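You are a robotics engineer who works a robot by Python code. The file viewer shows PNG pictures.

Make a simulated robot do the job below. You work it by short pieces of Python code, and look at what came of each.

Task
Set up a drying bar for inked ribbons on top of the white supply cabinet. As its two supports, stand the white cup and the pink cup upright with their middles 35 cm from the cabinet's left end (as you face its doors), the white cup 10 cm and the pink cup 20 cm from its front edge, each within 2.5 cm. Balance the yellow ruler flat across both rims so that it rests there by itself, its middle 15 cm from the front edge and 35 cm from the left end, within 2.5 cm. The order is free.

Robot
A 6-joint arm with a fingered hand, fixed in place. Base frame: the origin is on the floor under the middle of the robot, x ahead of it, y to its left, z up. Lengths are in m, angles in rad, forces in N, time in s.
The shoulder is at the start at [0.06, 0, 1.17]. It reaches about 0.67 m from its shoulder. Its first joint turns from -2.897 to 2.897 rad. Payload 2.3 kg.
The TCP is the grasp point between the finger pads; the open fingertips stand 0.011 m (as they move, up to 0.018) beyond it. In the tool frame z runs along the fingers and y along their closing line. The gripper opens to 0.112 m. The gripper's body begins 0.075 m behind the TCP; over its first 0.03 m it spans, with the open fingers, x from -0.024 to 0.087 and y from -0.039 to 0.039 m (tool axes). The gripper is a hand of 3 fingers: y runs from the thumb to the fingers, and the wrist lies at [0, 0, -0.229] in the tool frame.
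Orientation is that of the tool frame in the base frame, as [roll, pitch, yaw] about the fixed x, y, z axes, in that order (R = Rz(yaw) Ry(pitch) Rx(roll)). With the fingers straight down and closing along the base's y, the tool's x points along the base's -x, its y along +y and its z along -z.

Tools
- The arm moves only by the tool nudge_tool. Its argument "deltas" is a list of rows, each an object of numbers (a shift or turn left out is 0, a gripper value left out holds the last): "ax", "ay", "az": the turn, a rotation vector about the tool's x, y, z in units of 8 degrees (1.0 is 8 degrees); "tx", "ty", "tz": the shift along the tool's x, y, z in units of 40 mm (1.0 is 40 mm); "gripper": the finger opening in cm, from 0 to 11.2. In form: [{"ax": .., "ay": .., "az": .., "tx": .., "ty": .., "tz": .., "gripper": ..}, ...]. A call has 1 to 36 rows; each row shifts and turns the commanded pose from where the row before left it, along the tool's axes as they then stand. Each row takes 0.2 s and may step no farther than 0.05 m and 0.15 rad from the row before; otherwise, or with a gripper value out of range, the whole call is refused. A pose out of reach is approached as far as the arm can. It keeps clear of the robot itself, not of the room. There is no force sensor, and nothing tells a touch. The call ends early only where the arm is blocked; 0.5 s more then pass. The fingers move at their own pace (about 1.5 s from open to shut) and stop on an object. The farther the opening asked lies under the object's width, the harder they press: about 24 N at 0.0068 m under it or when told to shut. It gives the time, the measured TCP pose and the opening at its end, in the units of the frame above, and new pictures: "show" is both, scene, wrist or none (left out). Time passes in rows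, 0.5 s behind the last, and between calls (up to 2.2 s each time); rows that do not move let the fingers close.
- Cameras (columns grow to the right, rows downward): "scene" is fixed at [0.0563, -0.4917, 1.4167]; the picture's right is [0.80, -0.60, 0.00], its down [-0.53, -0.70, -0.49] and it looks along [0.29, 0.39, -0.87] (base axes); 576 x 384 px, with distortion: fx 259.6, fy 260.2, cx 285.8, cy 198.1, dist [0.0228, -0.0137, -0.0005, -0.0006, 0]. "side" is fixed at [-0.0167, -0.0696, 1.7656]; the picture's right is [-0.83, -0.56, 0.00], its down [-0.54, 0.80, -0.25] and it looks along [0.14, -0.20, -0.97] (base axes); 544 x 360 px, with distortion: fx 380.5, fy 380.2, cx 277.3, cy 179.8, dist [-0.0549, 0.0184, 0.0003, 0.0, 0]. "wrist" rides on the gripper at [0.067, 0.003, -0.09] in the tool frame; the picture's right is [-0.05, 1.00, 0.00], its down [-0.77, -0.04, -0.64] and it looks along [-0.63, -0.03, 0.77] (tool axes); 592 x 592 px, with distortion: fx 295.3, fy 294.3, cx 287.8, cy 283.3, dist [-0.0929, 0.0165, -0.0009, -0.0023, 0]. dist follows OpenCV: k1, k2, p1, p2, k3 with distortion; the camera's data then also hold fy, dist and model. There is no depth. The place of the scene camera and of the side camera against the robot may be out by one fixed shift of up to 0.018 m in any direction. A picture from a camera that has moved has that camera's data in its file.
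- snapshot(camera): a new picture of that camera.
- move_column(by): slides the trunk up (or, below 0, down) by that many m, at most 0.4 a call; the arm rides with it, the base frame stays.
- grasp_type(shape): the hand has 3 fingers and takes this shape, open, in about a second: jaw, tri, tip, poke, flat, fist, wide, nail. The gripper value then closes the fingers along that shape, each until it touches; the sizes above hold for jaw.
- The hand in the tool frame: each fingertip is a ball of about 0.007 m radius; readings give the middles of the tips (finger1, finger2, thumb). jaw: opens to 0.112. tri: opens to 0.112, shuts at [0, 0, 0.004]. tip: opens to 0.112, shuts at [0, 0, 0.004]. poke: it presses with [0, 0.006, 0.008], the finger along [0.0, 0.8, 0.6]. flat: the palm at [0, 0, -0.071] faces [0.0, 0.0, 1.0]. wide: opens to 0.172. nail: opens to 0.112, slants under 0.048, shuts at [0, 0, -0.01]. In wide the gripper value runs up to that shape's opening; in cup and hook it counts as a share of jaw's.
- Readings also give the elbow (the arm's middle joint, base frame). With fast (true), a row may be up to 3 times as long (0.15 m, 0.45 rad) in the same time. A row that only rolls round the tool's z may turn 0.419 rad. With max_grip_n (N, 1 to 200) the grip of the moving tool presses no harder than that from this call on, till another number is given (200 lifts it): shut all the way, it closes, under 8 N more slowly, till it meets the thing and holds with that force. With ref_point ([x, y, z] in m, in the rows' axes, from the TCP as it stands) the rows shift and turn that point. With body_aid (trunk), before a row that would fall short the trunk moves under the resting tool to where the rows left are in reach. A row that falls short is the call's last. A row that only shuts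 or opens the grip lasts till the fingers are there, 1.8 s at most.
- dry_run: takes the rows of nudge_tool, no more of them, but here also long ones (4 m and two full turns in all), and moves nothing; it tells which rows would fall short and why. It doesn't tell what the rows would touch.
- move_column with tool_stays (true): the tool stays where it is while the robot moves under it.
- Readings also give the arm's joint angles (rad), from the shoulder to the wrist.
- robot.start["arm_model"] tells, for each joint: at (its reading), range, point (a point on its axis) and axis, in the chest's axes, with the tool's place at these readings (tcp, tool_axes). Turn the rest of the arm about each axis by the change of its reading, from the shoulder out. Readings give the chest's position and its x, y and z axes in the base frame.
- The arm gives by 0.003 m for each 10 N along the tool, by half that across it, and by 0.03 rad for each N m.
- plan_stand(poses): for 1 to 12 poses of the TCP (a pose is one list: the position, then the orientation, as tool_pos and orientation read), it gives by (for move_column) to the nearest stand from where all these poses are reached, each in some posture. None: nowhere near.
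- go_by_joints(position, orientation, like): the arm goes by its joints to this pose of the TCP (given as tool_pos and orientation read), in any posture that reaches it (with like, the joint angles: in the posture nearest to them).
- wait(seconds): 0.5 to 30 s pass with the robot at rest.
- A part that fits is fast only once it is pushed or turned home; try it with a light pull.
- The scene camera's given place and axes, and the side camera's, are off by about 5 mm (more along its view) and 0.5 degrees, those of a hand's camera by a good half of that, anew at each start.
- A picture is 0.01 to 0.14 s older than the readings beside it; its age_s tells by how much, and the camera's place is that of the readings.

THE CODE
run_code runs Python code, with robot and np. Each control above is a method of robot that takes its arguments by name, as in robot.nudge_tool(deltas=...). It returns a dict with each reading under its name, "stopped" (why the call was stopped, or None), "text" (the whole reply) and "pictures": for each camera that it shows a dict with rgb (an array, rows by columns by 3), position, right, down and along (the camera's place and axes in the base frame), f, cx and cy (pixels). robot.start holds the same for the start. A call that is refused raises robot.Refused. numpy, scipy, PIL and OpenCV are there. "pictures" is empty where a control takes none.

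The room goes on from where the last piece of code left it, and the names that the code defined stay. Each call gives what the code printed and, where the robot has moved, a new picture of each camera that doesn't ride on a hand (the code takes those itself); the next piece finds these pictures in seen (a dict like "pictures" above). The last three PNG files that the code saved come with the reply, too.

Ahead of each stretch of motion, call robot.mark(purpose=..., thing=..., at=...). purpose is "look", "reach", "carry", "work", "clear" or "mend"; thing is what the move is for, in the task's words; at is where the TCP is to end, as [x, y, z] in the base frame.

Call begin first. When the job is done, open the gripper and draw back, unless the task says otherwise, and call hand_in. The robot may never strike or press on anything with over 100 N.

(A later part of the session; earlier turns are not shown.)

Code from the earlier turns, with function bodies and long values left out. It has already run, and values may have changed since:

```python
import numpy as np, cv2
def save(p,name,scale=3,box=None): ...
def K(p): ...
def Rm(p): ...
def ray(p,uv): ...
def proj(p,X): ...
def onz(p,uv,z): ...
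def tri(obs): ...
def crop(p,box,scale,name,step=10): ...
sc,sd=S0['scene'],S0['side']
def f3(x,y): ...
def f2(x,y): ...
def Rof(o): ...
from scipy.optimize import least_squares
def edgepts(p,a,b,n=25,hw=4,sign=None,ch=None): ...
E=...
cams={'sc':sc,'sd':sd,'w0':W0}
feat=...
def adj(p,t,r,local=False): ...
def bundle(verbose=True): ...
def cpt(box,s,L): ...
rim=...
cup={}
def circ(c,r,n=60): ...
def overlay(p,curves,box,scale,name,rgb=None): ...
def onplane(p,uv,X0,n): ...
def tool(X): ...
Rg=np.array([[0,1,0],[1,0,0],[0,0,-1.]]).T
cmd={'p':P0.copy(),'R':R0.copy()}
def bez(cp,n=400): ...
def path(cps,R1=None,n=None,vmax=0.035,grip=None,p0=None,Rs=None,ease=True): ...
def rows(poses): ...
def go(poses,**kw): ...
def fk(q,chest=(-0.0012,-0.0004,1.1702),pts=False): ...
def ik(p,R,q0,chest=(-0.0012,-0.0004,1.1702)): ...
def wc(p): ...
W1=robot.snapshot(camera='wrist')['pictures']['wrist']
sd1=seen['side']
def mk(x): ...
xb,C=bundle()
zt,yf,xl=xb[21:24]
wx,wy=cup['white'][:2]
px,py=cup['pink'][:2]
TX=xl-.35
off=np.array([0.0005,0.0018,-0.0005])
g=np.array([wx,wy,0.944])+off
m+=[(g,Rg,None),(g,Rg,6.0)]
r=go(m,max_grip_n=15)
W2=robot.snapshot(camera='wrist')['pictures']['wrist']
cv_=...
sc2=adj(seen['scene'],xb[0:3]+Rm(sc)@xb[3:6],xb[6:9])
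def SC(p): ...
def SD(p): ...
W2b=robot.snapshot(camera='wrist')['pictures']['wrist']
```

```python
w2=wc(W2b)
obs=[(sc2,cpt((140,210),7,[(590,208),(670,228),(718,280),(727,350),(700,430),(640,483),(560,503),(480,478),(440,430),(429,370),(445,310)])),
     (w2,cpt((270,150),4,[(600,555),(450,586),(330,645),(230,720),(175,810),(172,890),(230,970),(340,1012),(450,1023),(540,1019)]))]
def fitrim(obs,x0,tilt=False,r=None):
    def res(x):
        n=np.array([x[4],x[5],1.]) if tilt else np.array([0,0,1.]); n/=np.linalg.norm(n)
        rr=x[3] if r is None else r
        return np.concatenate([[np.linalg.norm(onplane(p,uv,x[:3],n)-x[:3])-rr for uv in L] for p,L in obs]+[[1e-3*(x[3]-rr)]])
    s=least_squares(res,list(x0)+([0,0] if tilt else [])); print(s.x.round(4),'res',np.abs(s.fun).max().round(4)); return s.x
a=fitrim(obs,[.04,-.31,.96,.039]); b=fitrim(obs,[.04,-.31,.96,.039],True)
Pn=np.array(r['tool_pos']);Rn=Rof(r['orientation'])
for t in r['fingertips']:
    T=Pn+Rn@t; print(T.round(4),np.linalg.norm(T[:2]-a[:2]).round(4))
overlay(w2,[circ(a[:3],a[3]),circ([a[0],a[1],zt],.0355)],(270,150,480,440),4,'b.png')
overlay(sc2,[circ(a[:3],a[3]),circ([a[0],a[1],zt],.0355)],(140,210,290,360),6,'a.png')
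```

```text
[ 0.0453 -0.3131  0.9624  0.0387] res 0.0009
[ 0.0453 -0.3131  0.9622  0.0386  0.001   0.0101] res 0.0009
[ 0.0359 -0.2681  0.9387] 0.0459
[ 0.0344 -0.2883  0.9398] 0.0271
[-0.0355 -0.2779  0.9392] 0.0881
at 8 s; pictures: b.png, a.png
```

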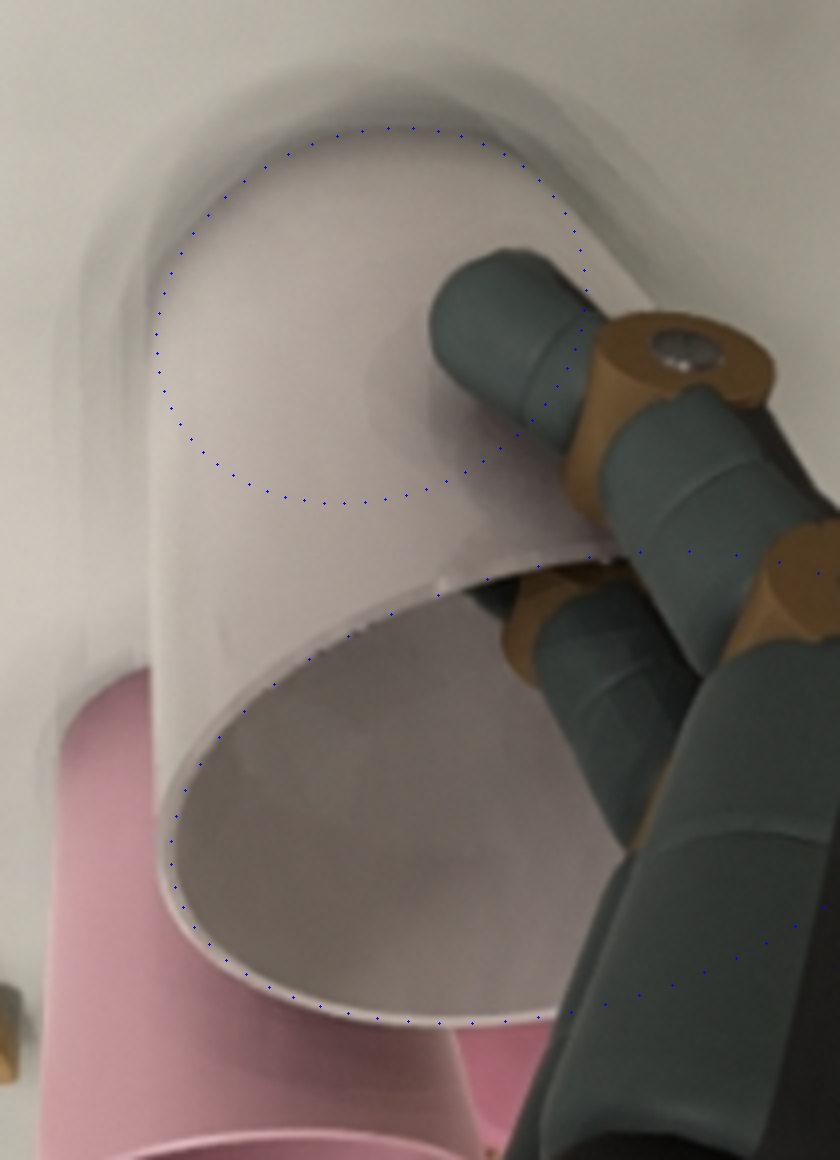

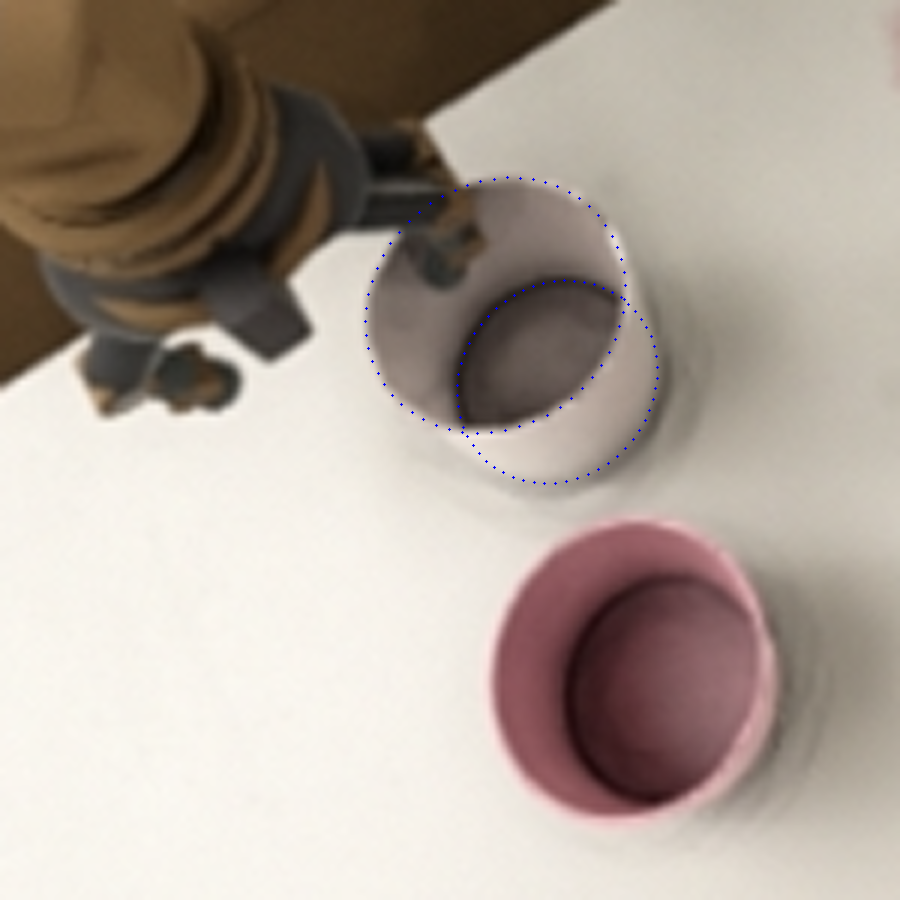

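```python
wx,wy=a[:2]; cup['white']=a.copy()
robot.mark(purpose='mend',thing='white cup',at=[0.0,-0.277,0.99])
r=go(path([cmd['p']+[0,0.0015,0.014]],n=4))
W3=robot.snapshot(camera='wrist')['pictures']['wrist']
overlay(wc(W3),[circ(a[:3],a[3]),circ([a[0],a[1],zt],.0355)],(240,120,500,440),3,'b.png')
```

```text
stopped None t 8.8 pos [0.0012, -0.2762, 0.958] err [ 0.0023 -0.0017  0.0005] [-0.005   0.0016 -0.0038] gap 0.064 tips [[0.0095, 0.0369, 0.0047], [-0.0093, 0.0364, 0.0052], [-0.0003, -0.0379, 0.004]] q [1.777, 0.55, 0.0, 2.035, -0.168, 0.641, -1.934] chest [-0.0014, 0.0003, 1.1702]
at 9 s; pictures: scene, side, b.png
```

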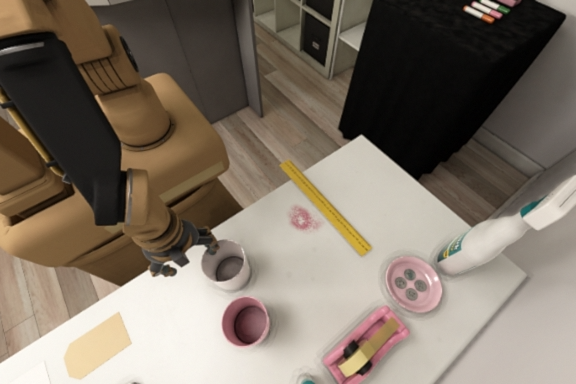

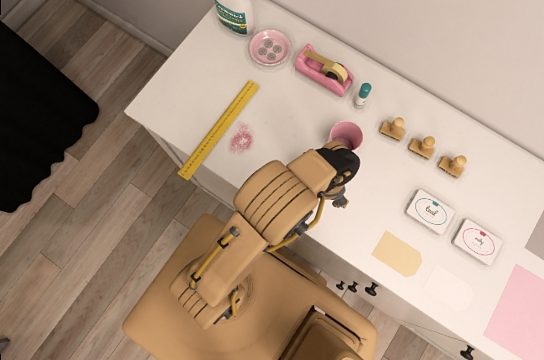

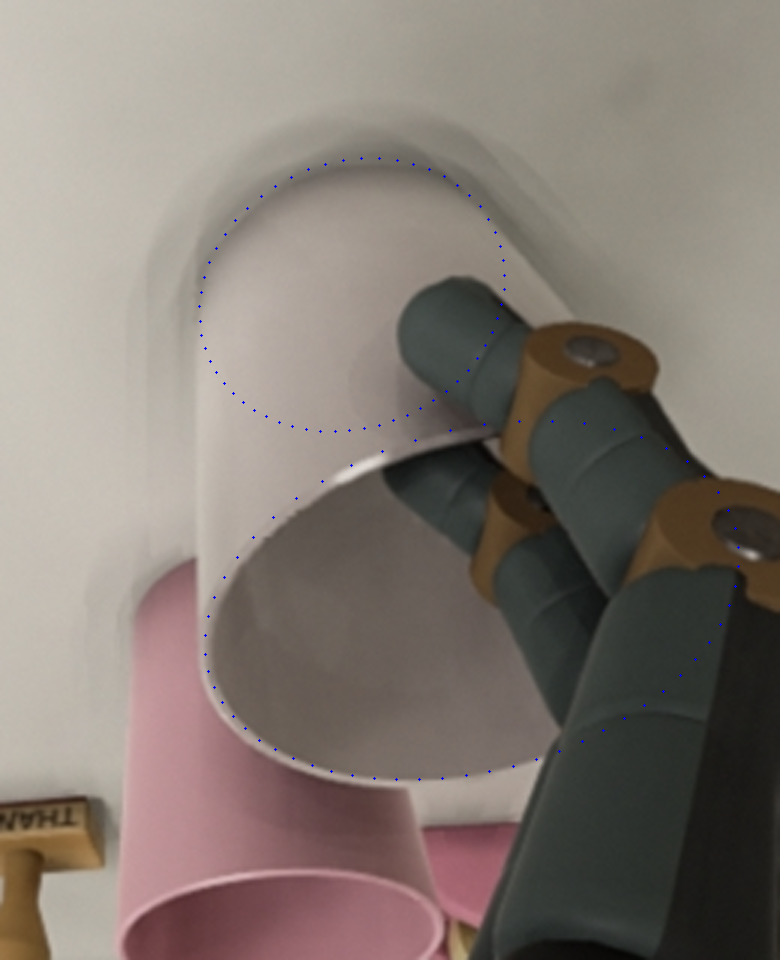

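```python
robot.mark(purpose='mend',thing='white cup',at=[float(wx),float(wy),0.995])
p1=cmd['p']+[0,0.0005,0.028]
m=path([p1],n=4)
m+=path([p1+[0,0,0.012],(wx-0.001,wy+0.001,1.0),(wx-0.001,wy+0.001,0.995)],p0=p1,n=7,grip=11.2)
r=go(m)
W4=robot.snapshot(camera='wrist')['pictures']['wrist']
overlay(wc(W4),[circ(a[:3],a[3]),circ([a[0],a[1],zt],.0355),circ(cup['pink'][:3],cup['pink'][3])],(0,0,592,592),2,'b.png')
```

```text
stopped None t 11.4 pos [0.0445, -0.3135, 0.9955] err [ 0.0002 -0.0014  0.0005] [-0.002   0.0006 -0.0038] gap 0.1114 tips [[0.0097, 0.0633, 0.0042], [-0.0102, 0.063, 0.0044], [0.0003, -0.0629, 0.0035]] q [1.613, 0.534, 0.0, 1.819, -0.246, 0.915, -1.848] chest [-0.0013, 0.0002, 1.1702]
at 11 s; pictures: scene, side, b.png
```

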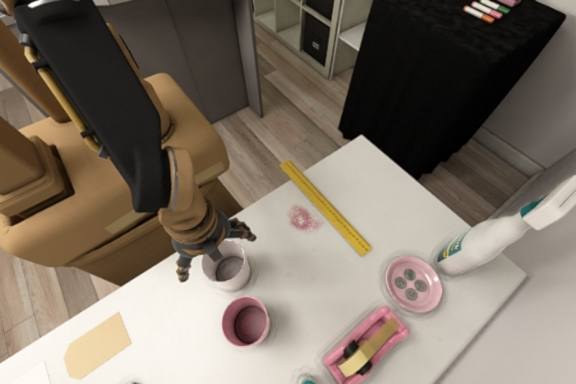

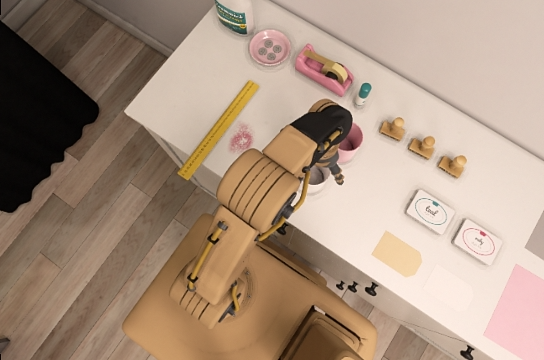

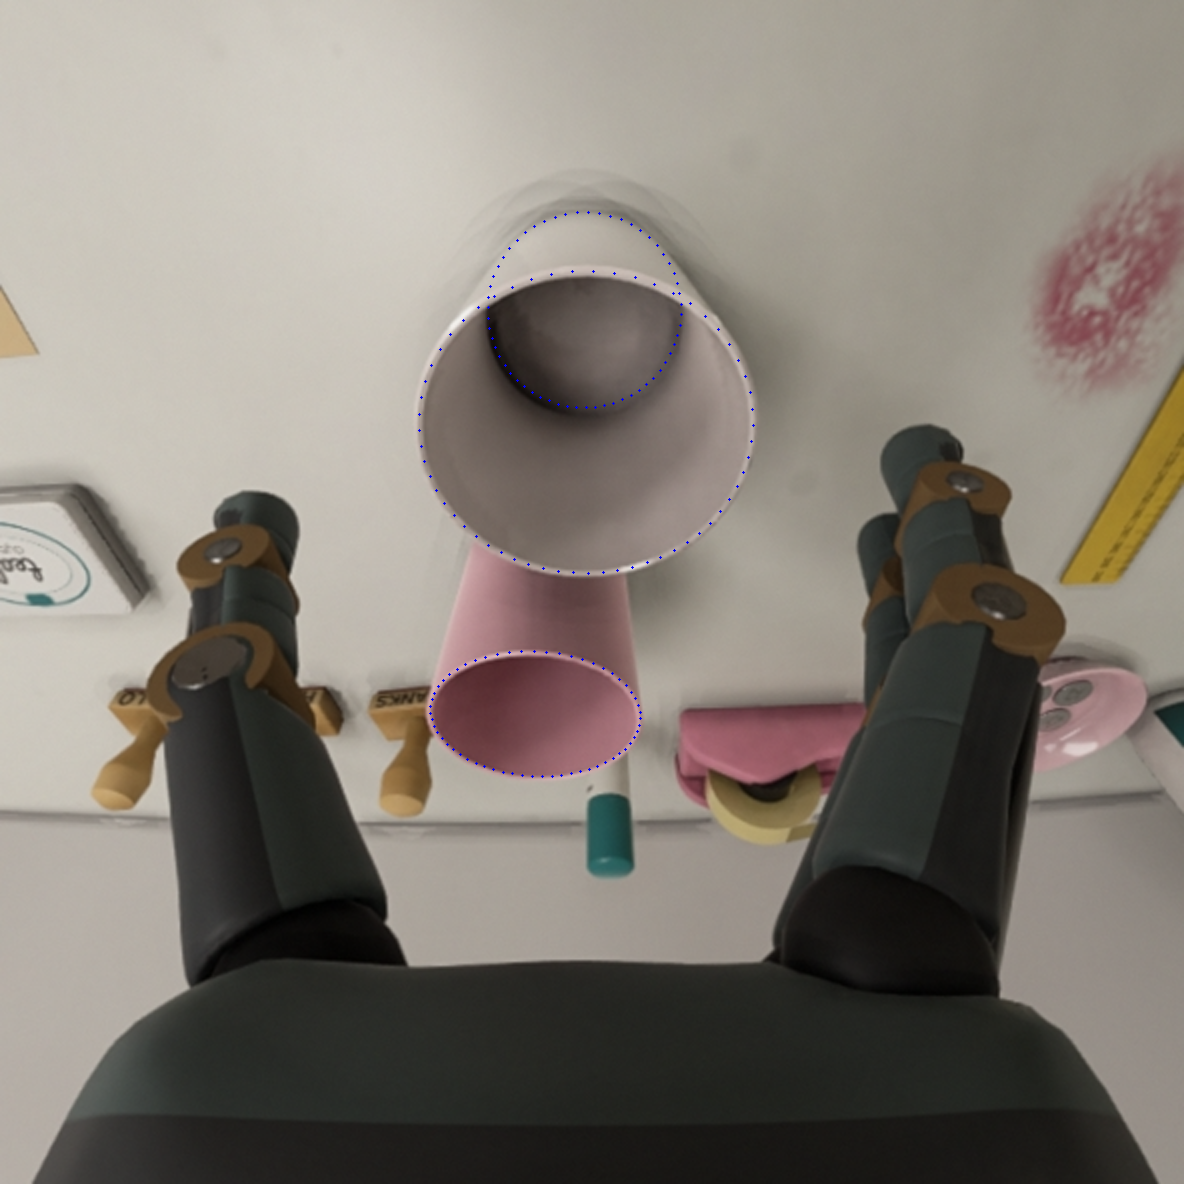

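```python
robot.mark(purpose='mend',thing='white cup',at=[float(wx),float(wy),0.939])
g=np.array([wx-0.0005,wy+0.0016,0.9385])
m=path([(g[0],g[1],0.975),g],n=5)
m[-1]=(g,Rg,8.6); m+=[(g,Rg,8.6)]
r=go(m,max_grip_n=4)
W5=robot.snapshot(camera='wrist')['pictures']['wrist']
overlay(wc(W5),[circ(a[:3],a[3]),circ([a[0],a[1],zt],.0355)],(40,80,560,460),2,'b.png')
```

```text
stopped None t 13.0 pos [0.0449, -0.3136, 0.9384] err [ 0.0001 -0.0021 -0.0001] [-0.004   0.0006 -0.0038] gap 0.0934 tips [[0.0102, 0.0513, 0.0048], [-0.0099, 0.0505, 0.0047], [0.0002, -0.0532, 0.0035]] q [1.613, 0.696, 0.0, 1.857, -0.18, 0.677, -1.78] chest [-0.0013, 0.0002, 1.1702]
at 13 s; pictures: scene, side, b.png
```

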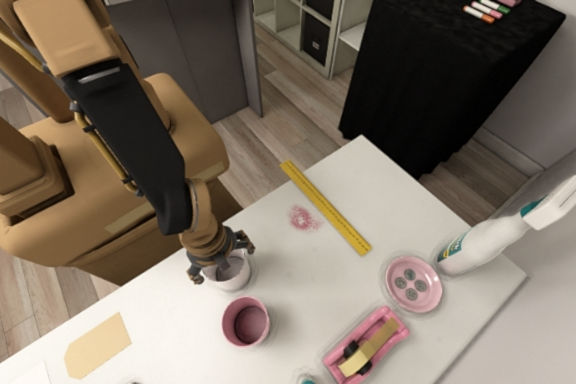

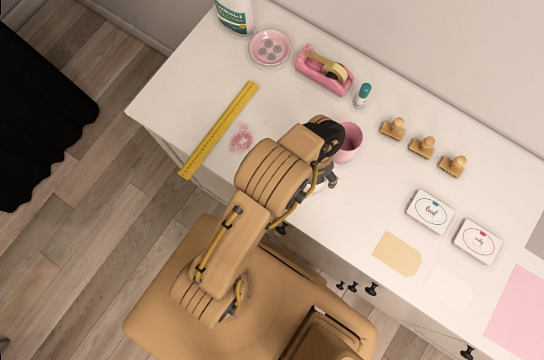

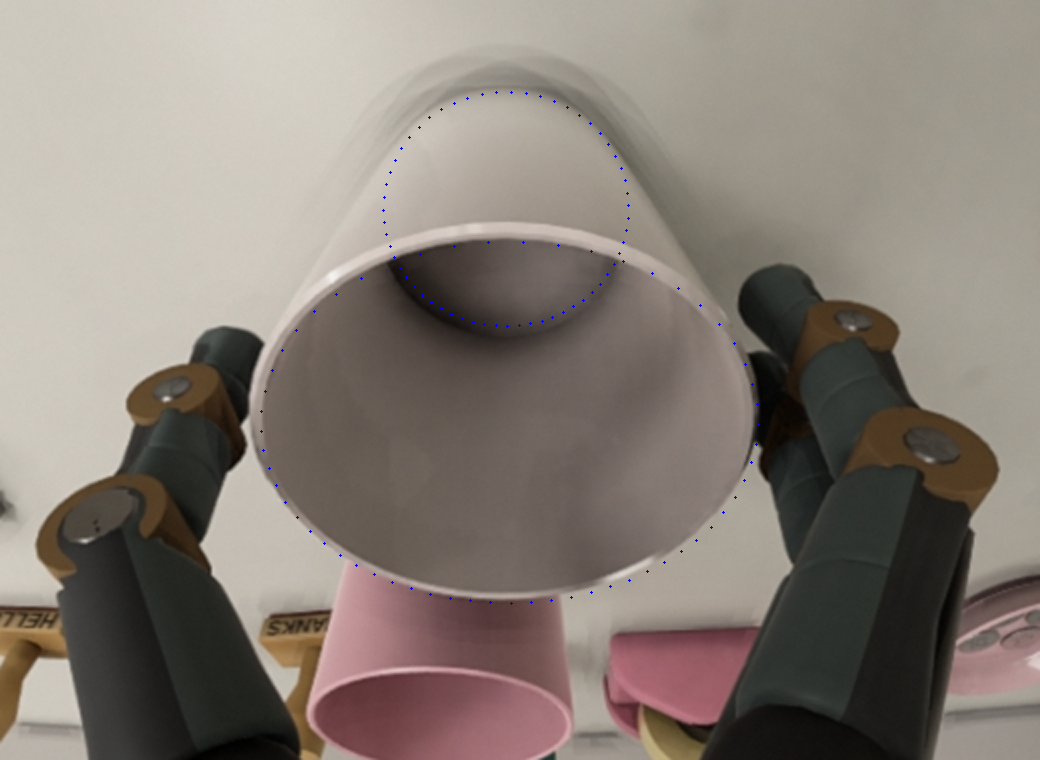

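```python
g=cmd['p']+[-0.0003,0.001,0]
r=go([(g,Rg,7.2),(g,Rg,7.2),(g,Rg,7.2)],max_grip_n=4)
W6=robot.snapshot(camera='wrist')['pictures']['wrist']
overlay(wc(W6),[circ(a[:3],a[3]),circ([a[0],a[1],zt],.0355)],(40,80,560,460),2,'b.png')
```

```text
stopped None t 14.2 pos [0.0448, -0.3136, 0.9385] err [ 0.0003 -0.0031  0.    ] [-0.004   0.0026 -0.0018] gap 0.0751 tips [[0.0104, 0.0424, 0.0043], [-0.0101, 0.0444, 0.0042], [0.0002, -0.0452, 0.0031]] q [1.613, 0.696, 0.0, 1.857, -0.18, 0.679, -1.78] chest [-0.0012, 0.0001, 1.1702]
at 14 s; pictures: scene, side, b.png
```

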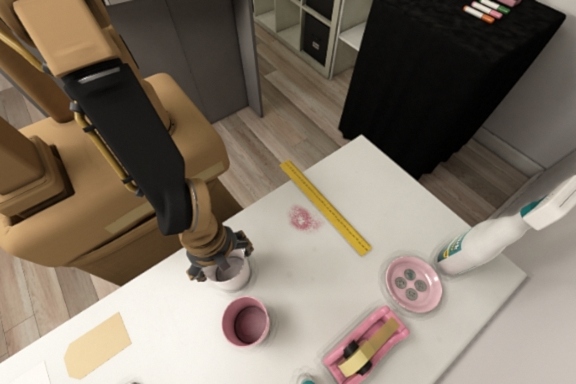

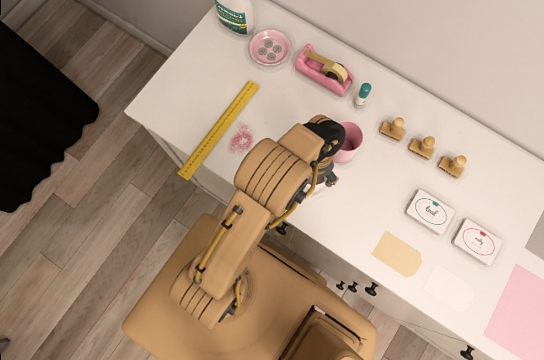

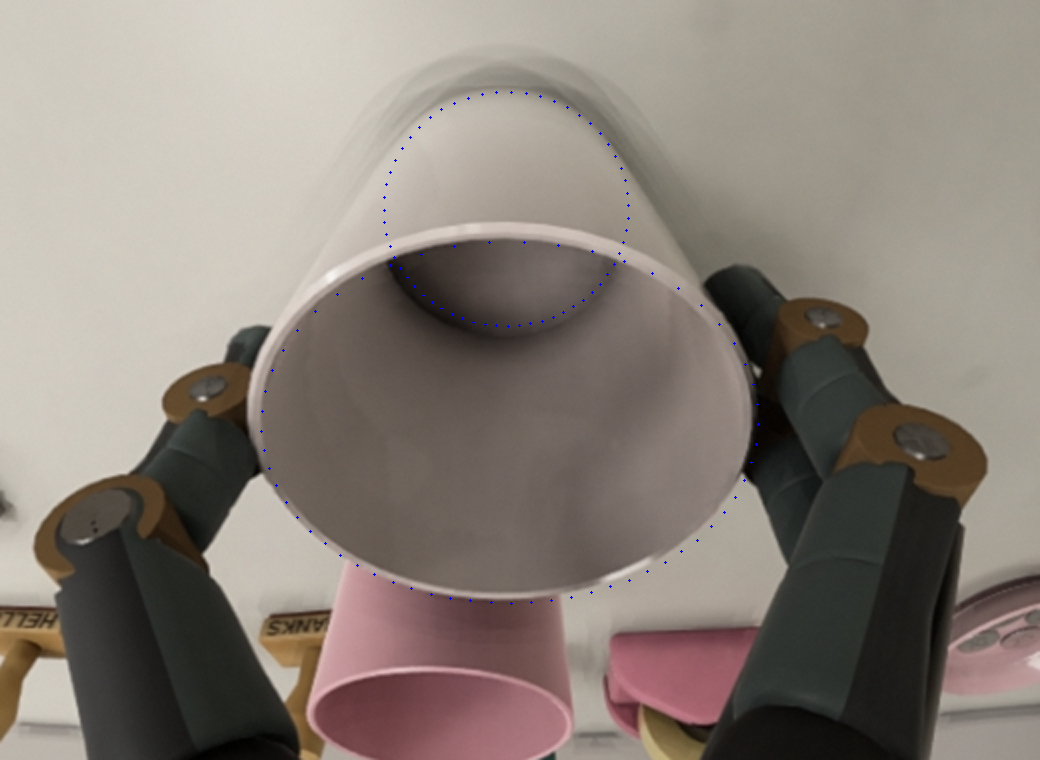

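```python
robot.mark(purpose='carry',thing='white cup',at=[float(TX),float(yf-.1),0.939])
r=go(path([cmd['p']+[0,0,0.02]],n=4))
W7=robot.snapshot(camera='wrist')['pictures']['wrist']
dz=r['tool_pos'][2]-0.9385
overlay(wc(W7),[circ(a[:3]+[0,0,dz],a[3]),circ([a[0],a[1],zt+dz],.0355)],(40,80,560,460),2,'b.png')
```

```text
stopped None t 15.5 pos [0.0469, -0.3126, 0.959] err [ 0.0024 -0.0021  0.0005] [-0.004   0.0026 -0.0018] gap 0.0715 tips [[0.0103, 0.041, 0.0041], [-0.0099, 0.043, 0.0044], [0.0005, -0.0461, 0.0033]] q [1.611, 0.632, 0.0, 1.859, -0.199, 0.752, -1.799] chest [-0.0014, 0.0001, 1.1702]
at 15 s; pictures: scene, side, b.png
```

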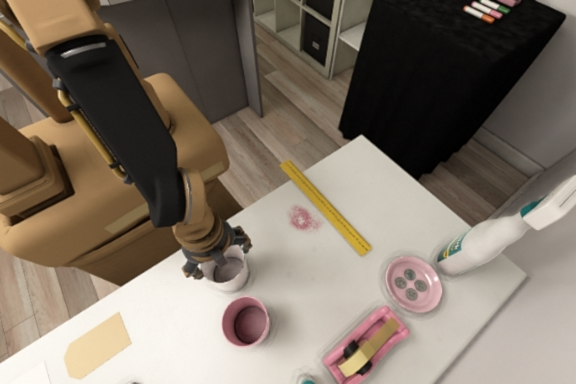

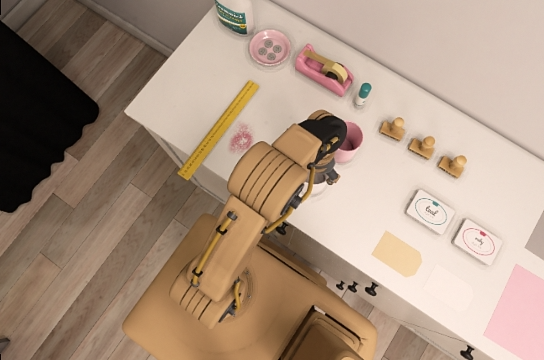

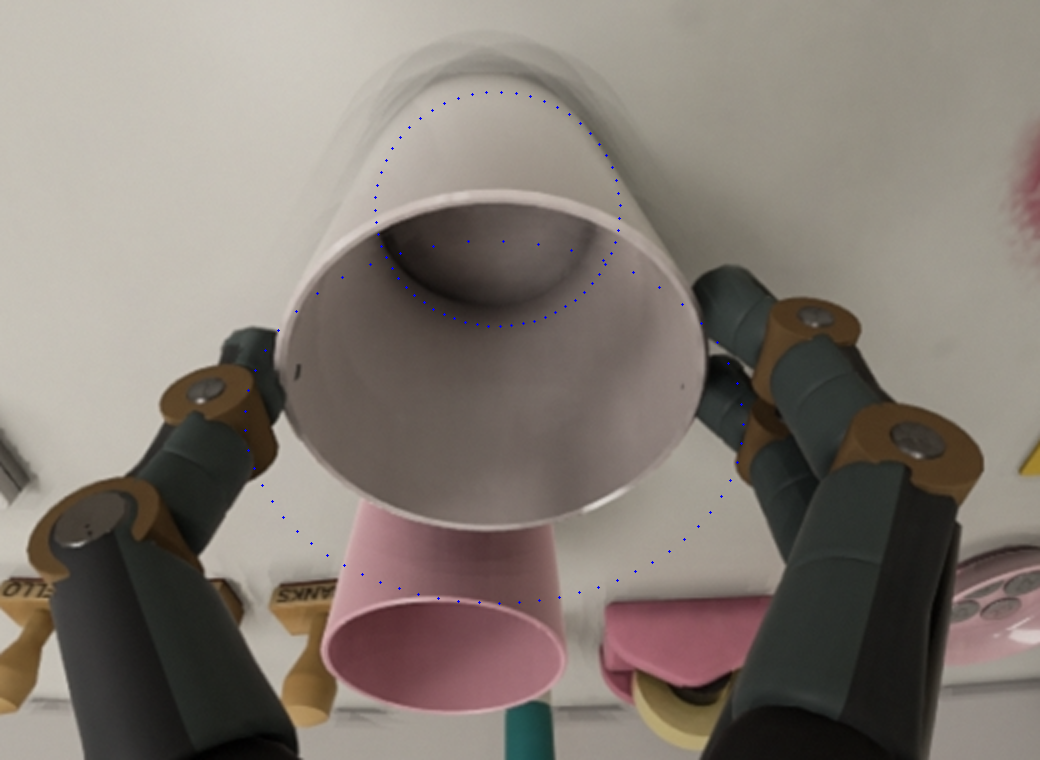

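```python
w7=wc(W7)
obs=[(w7,cpt((40,80),2,[(500,196),(400,212),(320,270),(281,360),(305,438),(390,505),(490,527),(600,503),(680,435),(703,350),(670,265),(590,212)]))]
b=fitrim(obs,[.045,-.313,.97,.0387],r=.0387); b2=fitrim(obs,[.045,-.313,.97,.0387],True,r=.0387)
obs6=[(wc(W6),cpt((40,80),2,[(500,230),(400,243),(335,276),(275,340),(254,410),(285,497),(380,574),(500,597),(650,560),(730,485),(749,400),(700,303),(620,252)]))]
b6=fitrim(obs6,[.045,-.313,.97,.0387],r=.0387)
W8=robot.snapshot(camera='wrist')['pictures']['wrist']
crop(W8,(120,100,460,360),4,'a.png',20)
crop(seen['scene'],(160,210,280,320),8,'b.png')
```

```text
[ 0.0447 -0.3147  0.9621  0.0387] res 0.0008
[ 0.0451 -0.3144  0.9628  0.0387  0.0257 -0.0216] res 0.0004
[ 0.0441 -0.3119  0.9616  0.0387] res 0.0007
at 15 s; pictures: a.png, b.png
```

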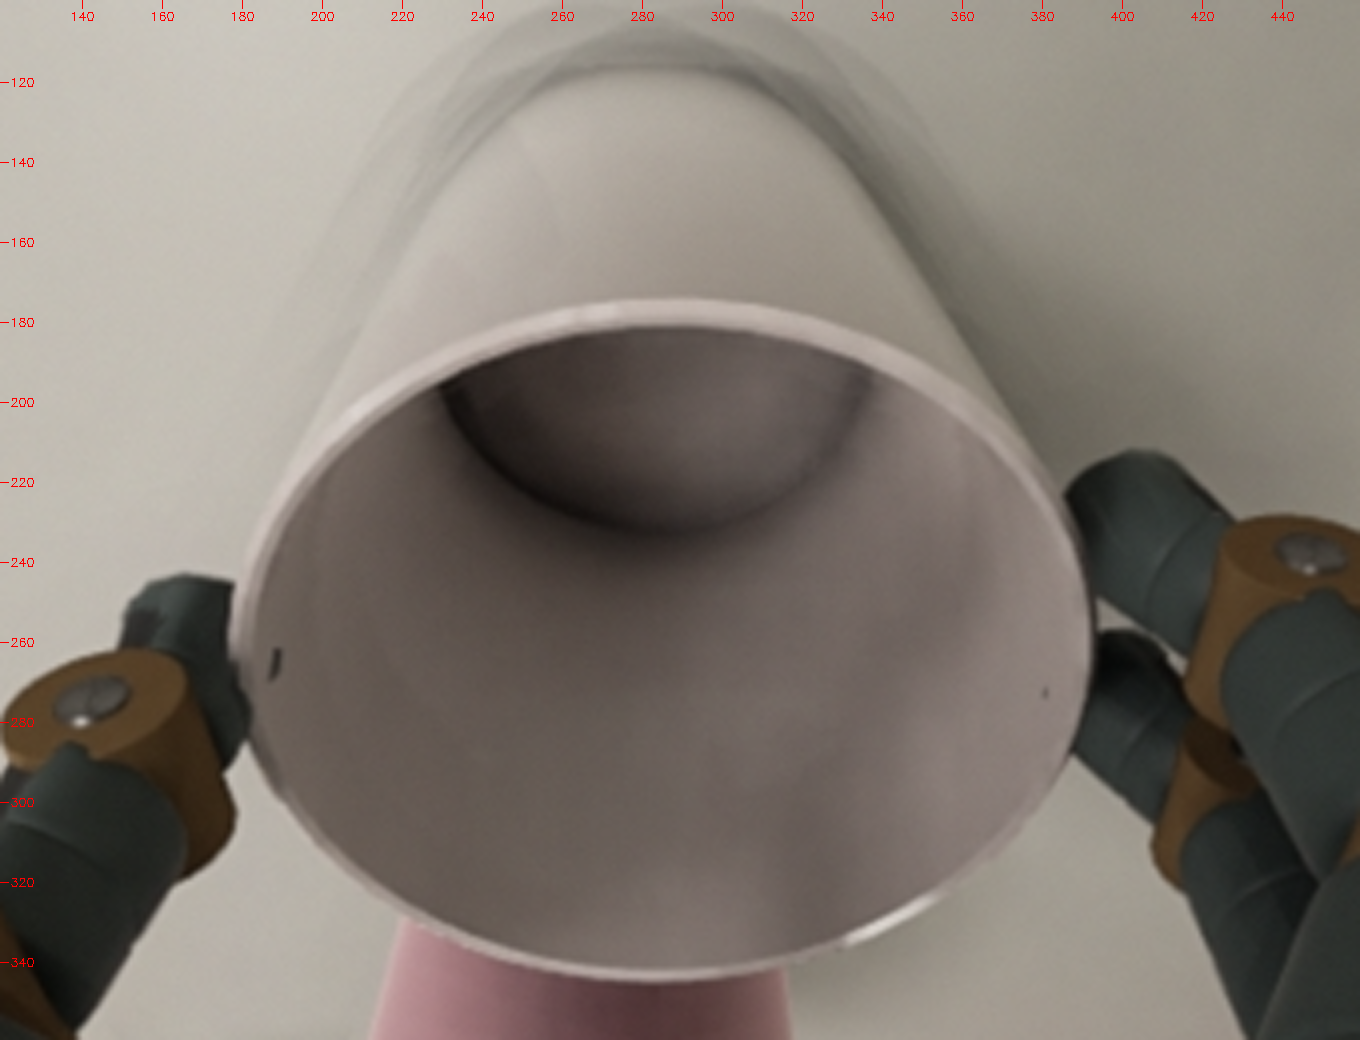

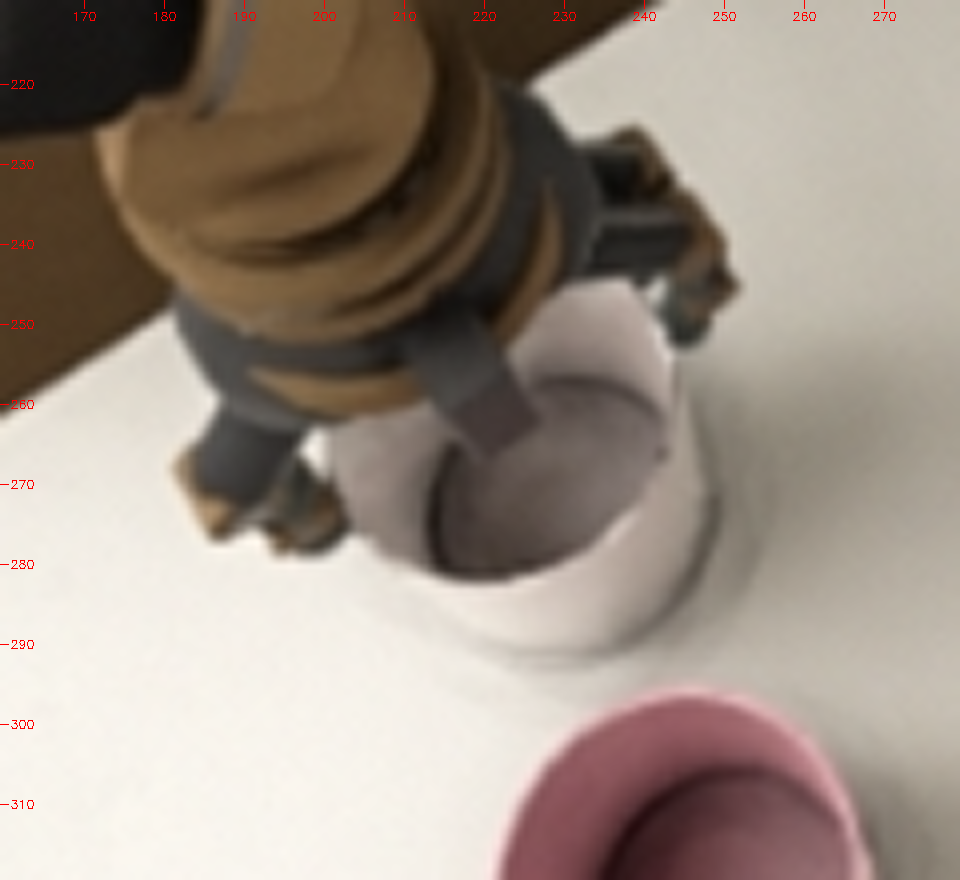

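```python
robot.mark(purpose='mend',thing='white cup',at=[0.045,-0.313,0.934])
g=np.array([0.0446,-0.3112,0.934])
m=[(cmd['p'].copy(),Rg,8.4)]+path([g],n=4,grip=8.4)
m+=[(g,Rg,6.7)]*3
r=go(m,max_grip_n=7.5)
W9=robot.snapshot(camera='wrist')['pictures']['wrist']
overlay(wc(W9),[circ(a[:3],a[3]),circ([a[0],a[1],zt],.0355)],(40,80,560,460),2,'b.png')
```

```text
stopped None t 19.1 pos [0.0443, -0.3124, 0.9349] err [-0.0003 -0.0012  0.0009] [-0.004   0.0006 -0.0018] gap 0.0703 tips [[0.0103, 0.041, 0.0041], [-0.0101, 0.0424, 0.0041], [0.001, -0.0437, 0.0047]] q [1.614, 0.71, 0.0, 1.857, -0.173, 0.661, -1.78] chest [-0.0014, 0.0002, 1.1702]
at 19 s; pictures: scene, side, b.png
```

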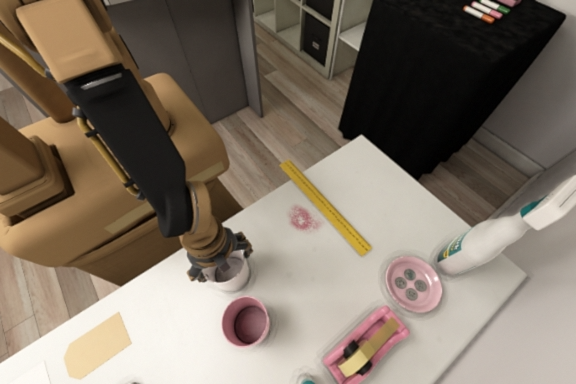

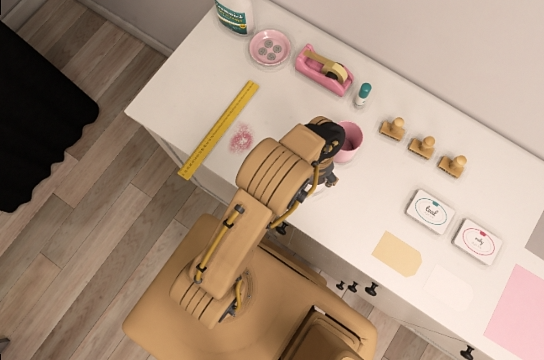

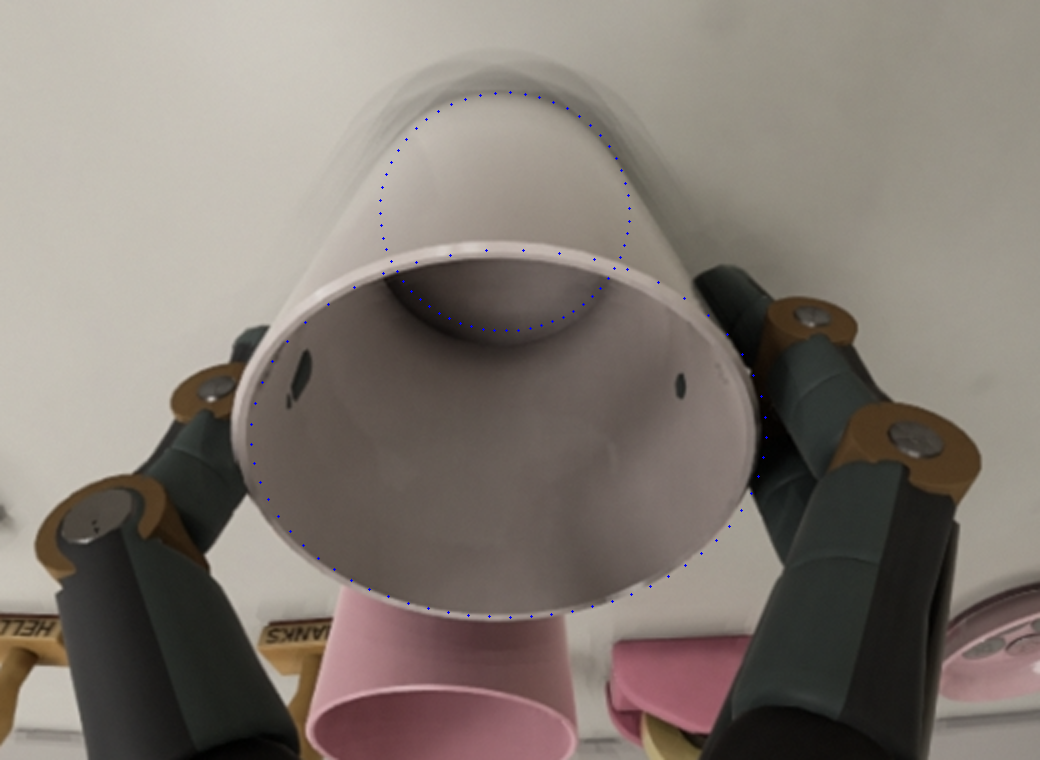

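```python
robot.mark(purpose='carry',thing='white cup',at=[float(TX),float(yf-.1),0.935])
z0=r['tool_pos'][2]
r=go(path([cmd['p']+[0,0,0.016]],n=4))
W10=robot.snapshot(camera='wrist')['pictures']['wrist']
dz=r['tool_pos'][2]-z0
overlay(wc(W10),[circ(a[:3]+[0,0,dz],a[3]),circ([a[0],a[1],zt+dz],.0355)],(40,80,560,460),2,'b.png')
```

```text
stopped None t 20.3 pos [0.0461, -0.3133, 0.9503] err [ 0.0015 -0.0021  0.0003] [-0.004   0.0026 -0.0018] gap 0.0703 tips [[0.0103, 0.0416, 0.0056], [-0.0101, 0.0424, 0.0041], [0.001, -0.0437, 0.0047]] q [1.611, 0.658, 0.0, 1.854, -0.192, 0.728, -1.794] chest [-0.0012, -0.0, 1.1702]
at 20 s; pictures: scene, side, b.png
```

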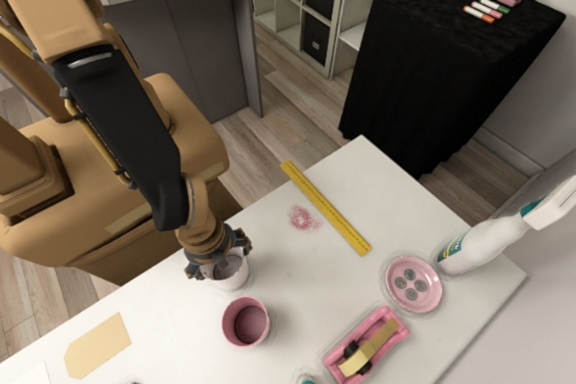

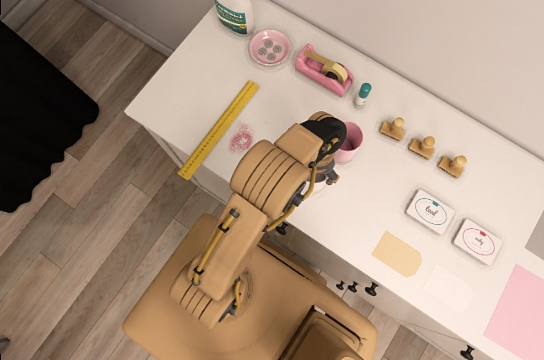

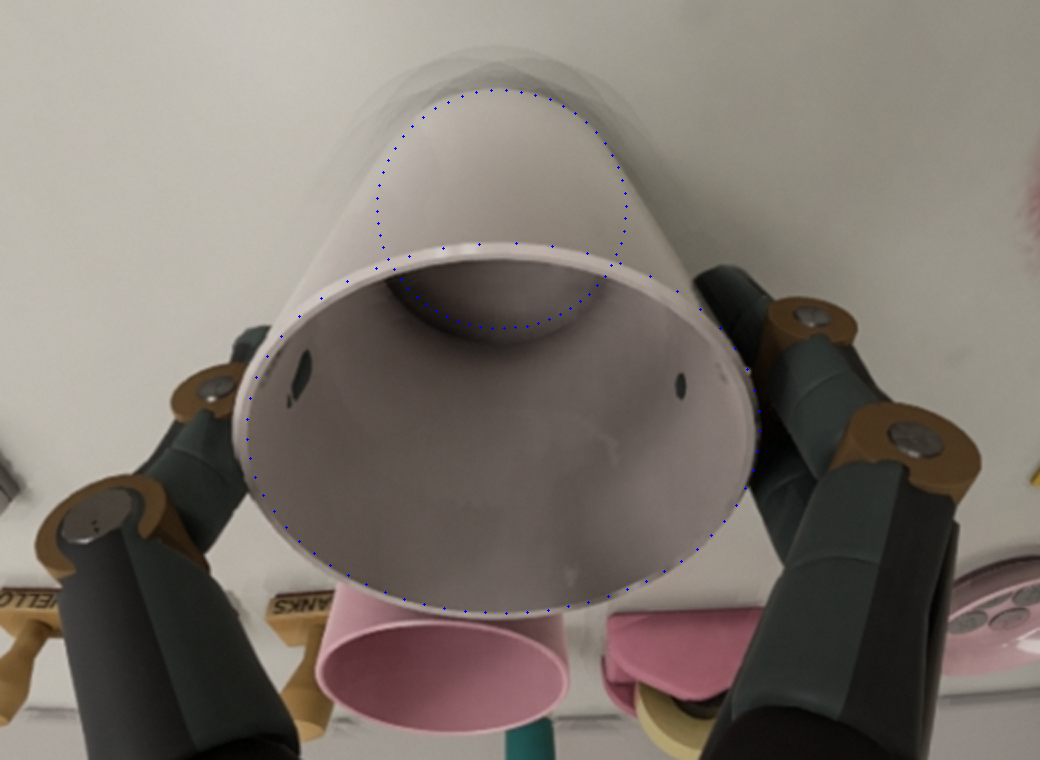

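```python
tw=np.array([0.195,-0.2945,0.9335])
m=path([cmd['p']+[0,0,0.025],(tw[0],tw[1],0.985),(tw[0],tw[1],0.965),(tw[0],tw[1],0.940)],vmax=0.026)
m+=path([tw],p0=m[-1][0],n=2,ease=False)
r=go(m)
W11=robot.snapshot(camera='wrist')['pictures']['wrist']
Pn=np.array(r['tool_pos'])
c=np.array([Pn[0]-.0005,Pn[1]-.001,.9624])
overlay(wc(W11),[circ(c,.0387),circ([c[0],c[1],zt],.0355),np.c_[np.linspace(-.3,.5,100),np.full(100,yf),np.full(100,zt)]],(0,0,592,592),2,'b.png')
```

```text
stopped None t 23.1 pos [0.1954, -0.296, 0.9334] err [ 0.0004 -0.0015 -0.0001] [-0.004   0.0026 -0.0018] gap 0.0701 tips [[0.01, 0.0408, 0.0038], [-0.0101, 0.0424, 0.0041], [0.001, -0.0437, 0.0047]] q [1.138, 0.75, 0.0, 1.766, -0.194, 0.724, -1.318] chest [-0.0, 0.0006, 1.1691]
at 23 s; pictures: scene, side, b.png
```

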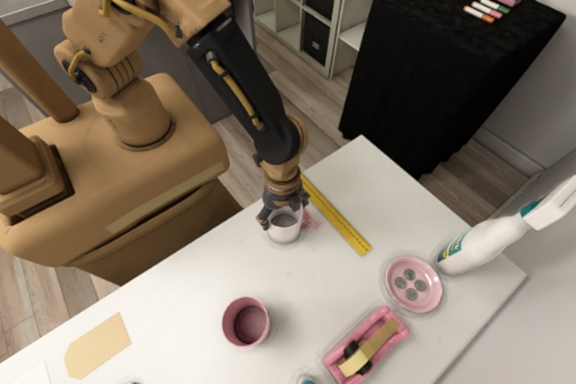

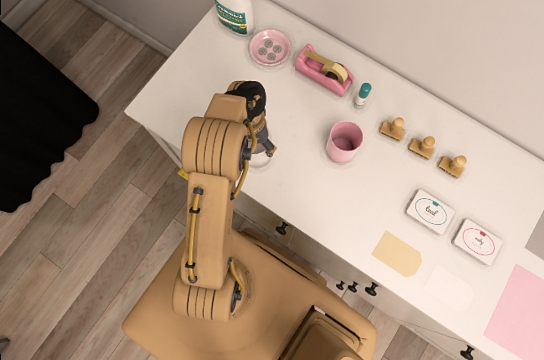

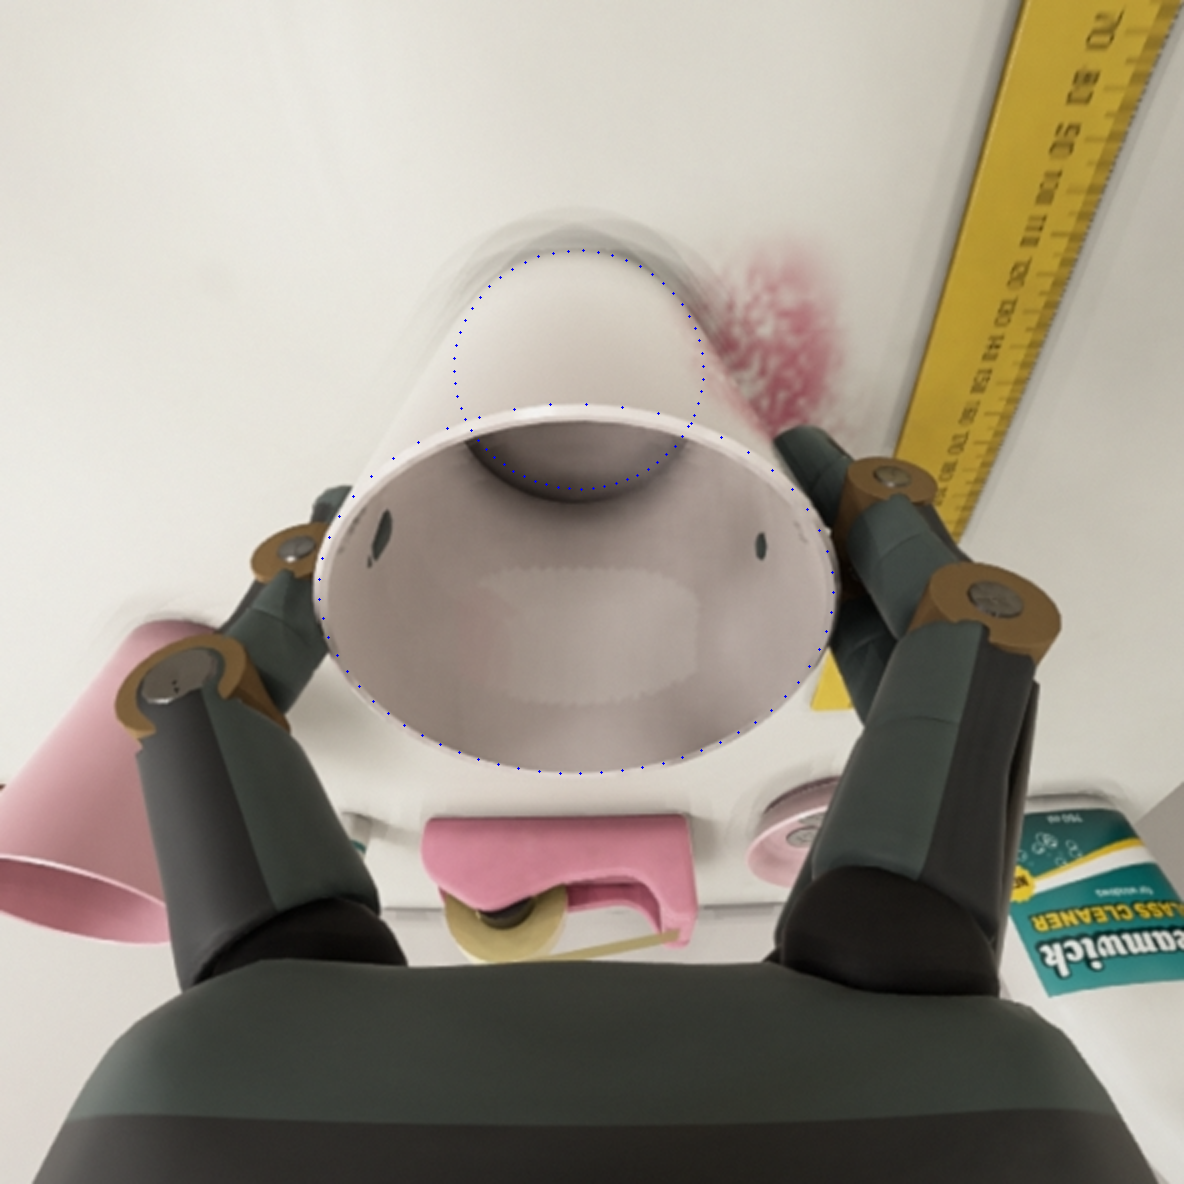

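```python
robot.mark(purpose='clear',thing='white cup',at=[0.195,-0.296,0.99])
p=cmd['p'].copy()
r=go([(p,Rg,10.5)])
robot.mark(purpose='reach',thing='pink cup',at=[float(px),float(py),0.934])
p1=p+[0,0,0.045]
m=[(p+[0,0,z],Rg,None) for z in (0.006,0.022,0.045)]
B=path([p1+[0,0,0.035],(0.15,-0.33,1.015),(px,py+0.002,1.025),(px,py+0.002,0.992)],p0=p1,n=60,ease=False)
u=np.cumsum([.8,.95,1,1,1,1,.95,.75,.5,.2]);u=u/u[-1]
m+=[B[int(round(x*60))-1] for x in u]
print(np.array([x[0] for x in m]).round(3))
r=go(m)
W12=robot.snapshot(camera='wrist')['pictures']['wrist']
x=cup['pink']
overlay(wc(W12),[circ(x[:3],x[3]),circ([x[0],x[1],zt],.034)],(0,0,592,592),2,'b.png')
```

```text
stopped None t 24.7 pos [0.1957, -0.2963, 0.933] err [ 0.0007 -0.0018 -0.0005] [-0.004   0.0026 -0.0018] gap 0.1053 tips [[0.0094, 0.0595, 0.0052], [-0.0102, 0.0594, 0.0047], [-0.0007, -0.0602, 0.004]] q [1.138, 0.752, 0.0, 1.765, -0.194, 0.723, -1.316] chest [-0.0, 0.0006, 1.1691]
[[ 0.195 -0.294  0.94 ]
 [ 0.195 -0.294  0.956]
 [ 0.195 -0.294  0.978]
 [ 0.186 -0.301  0.998]
 [ 0.166 -0.317  1.007]
 [ 0.144 -0.333  1.011]
 [ 0.119 -0.351  1.014]
 [ 0.097 -0.367  1.014]
 [ 0.074 -0.383  1.013]
 [ 0.052 -0.398  1.011]
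 [ 0.034 -0.412  1.005]
 [ 0.024 -0.419  0.996]
 [ 0.023 -0.419  0.992]]
stopped None t 28.0 pos [0.0225, -0.4214, 0.9916] err [-0.0007 -0.0024 -0.0004] [-0.003   0.0016 -0.0038] gap 0.1053 tips [[0.0094, 0.0595, 0.0052], [-0.0102, 0.0594, 0.0047], [-0.0007, -0.0602, 0.004]] q [1.655, 1.033, 0.0, 0.871, -0.424, 1.463, -2.073] chest [-0.0021, 0.0003, 1.1695]
at 28 s; pictures: scene, side, b.png
```

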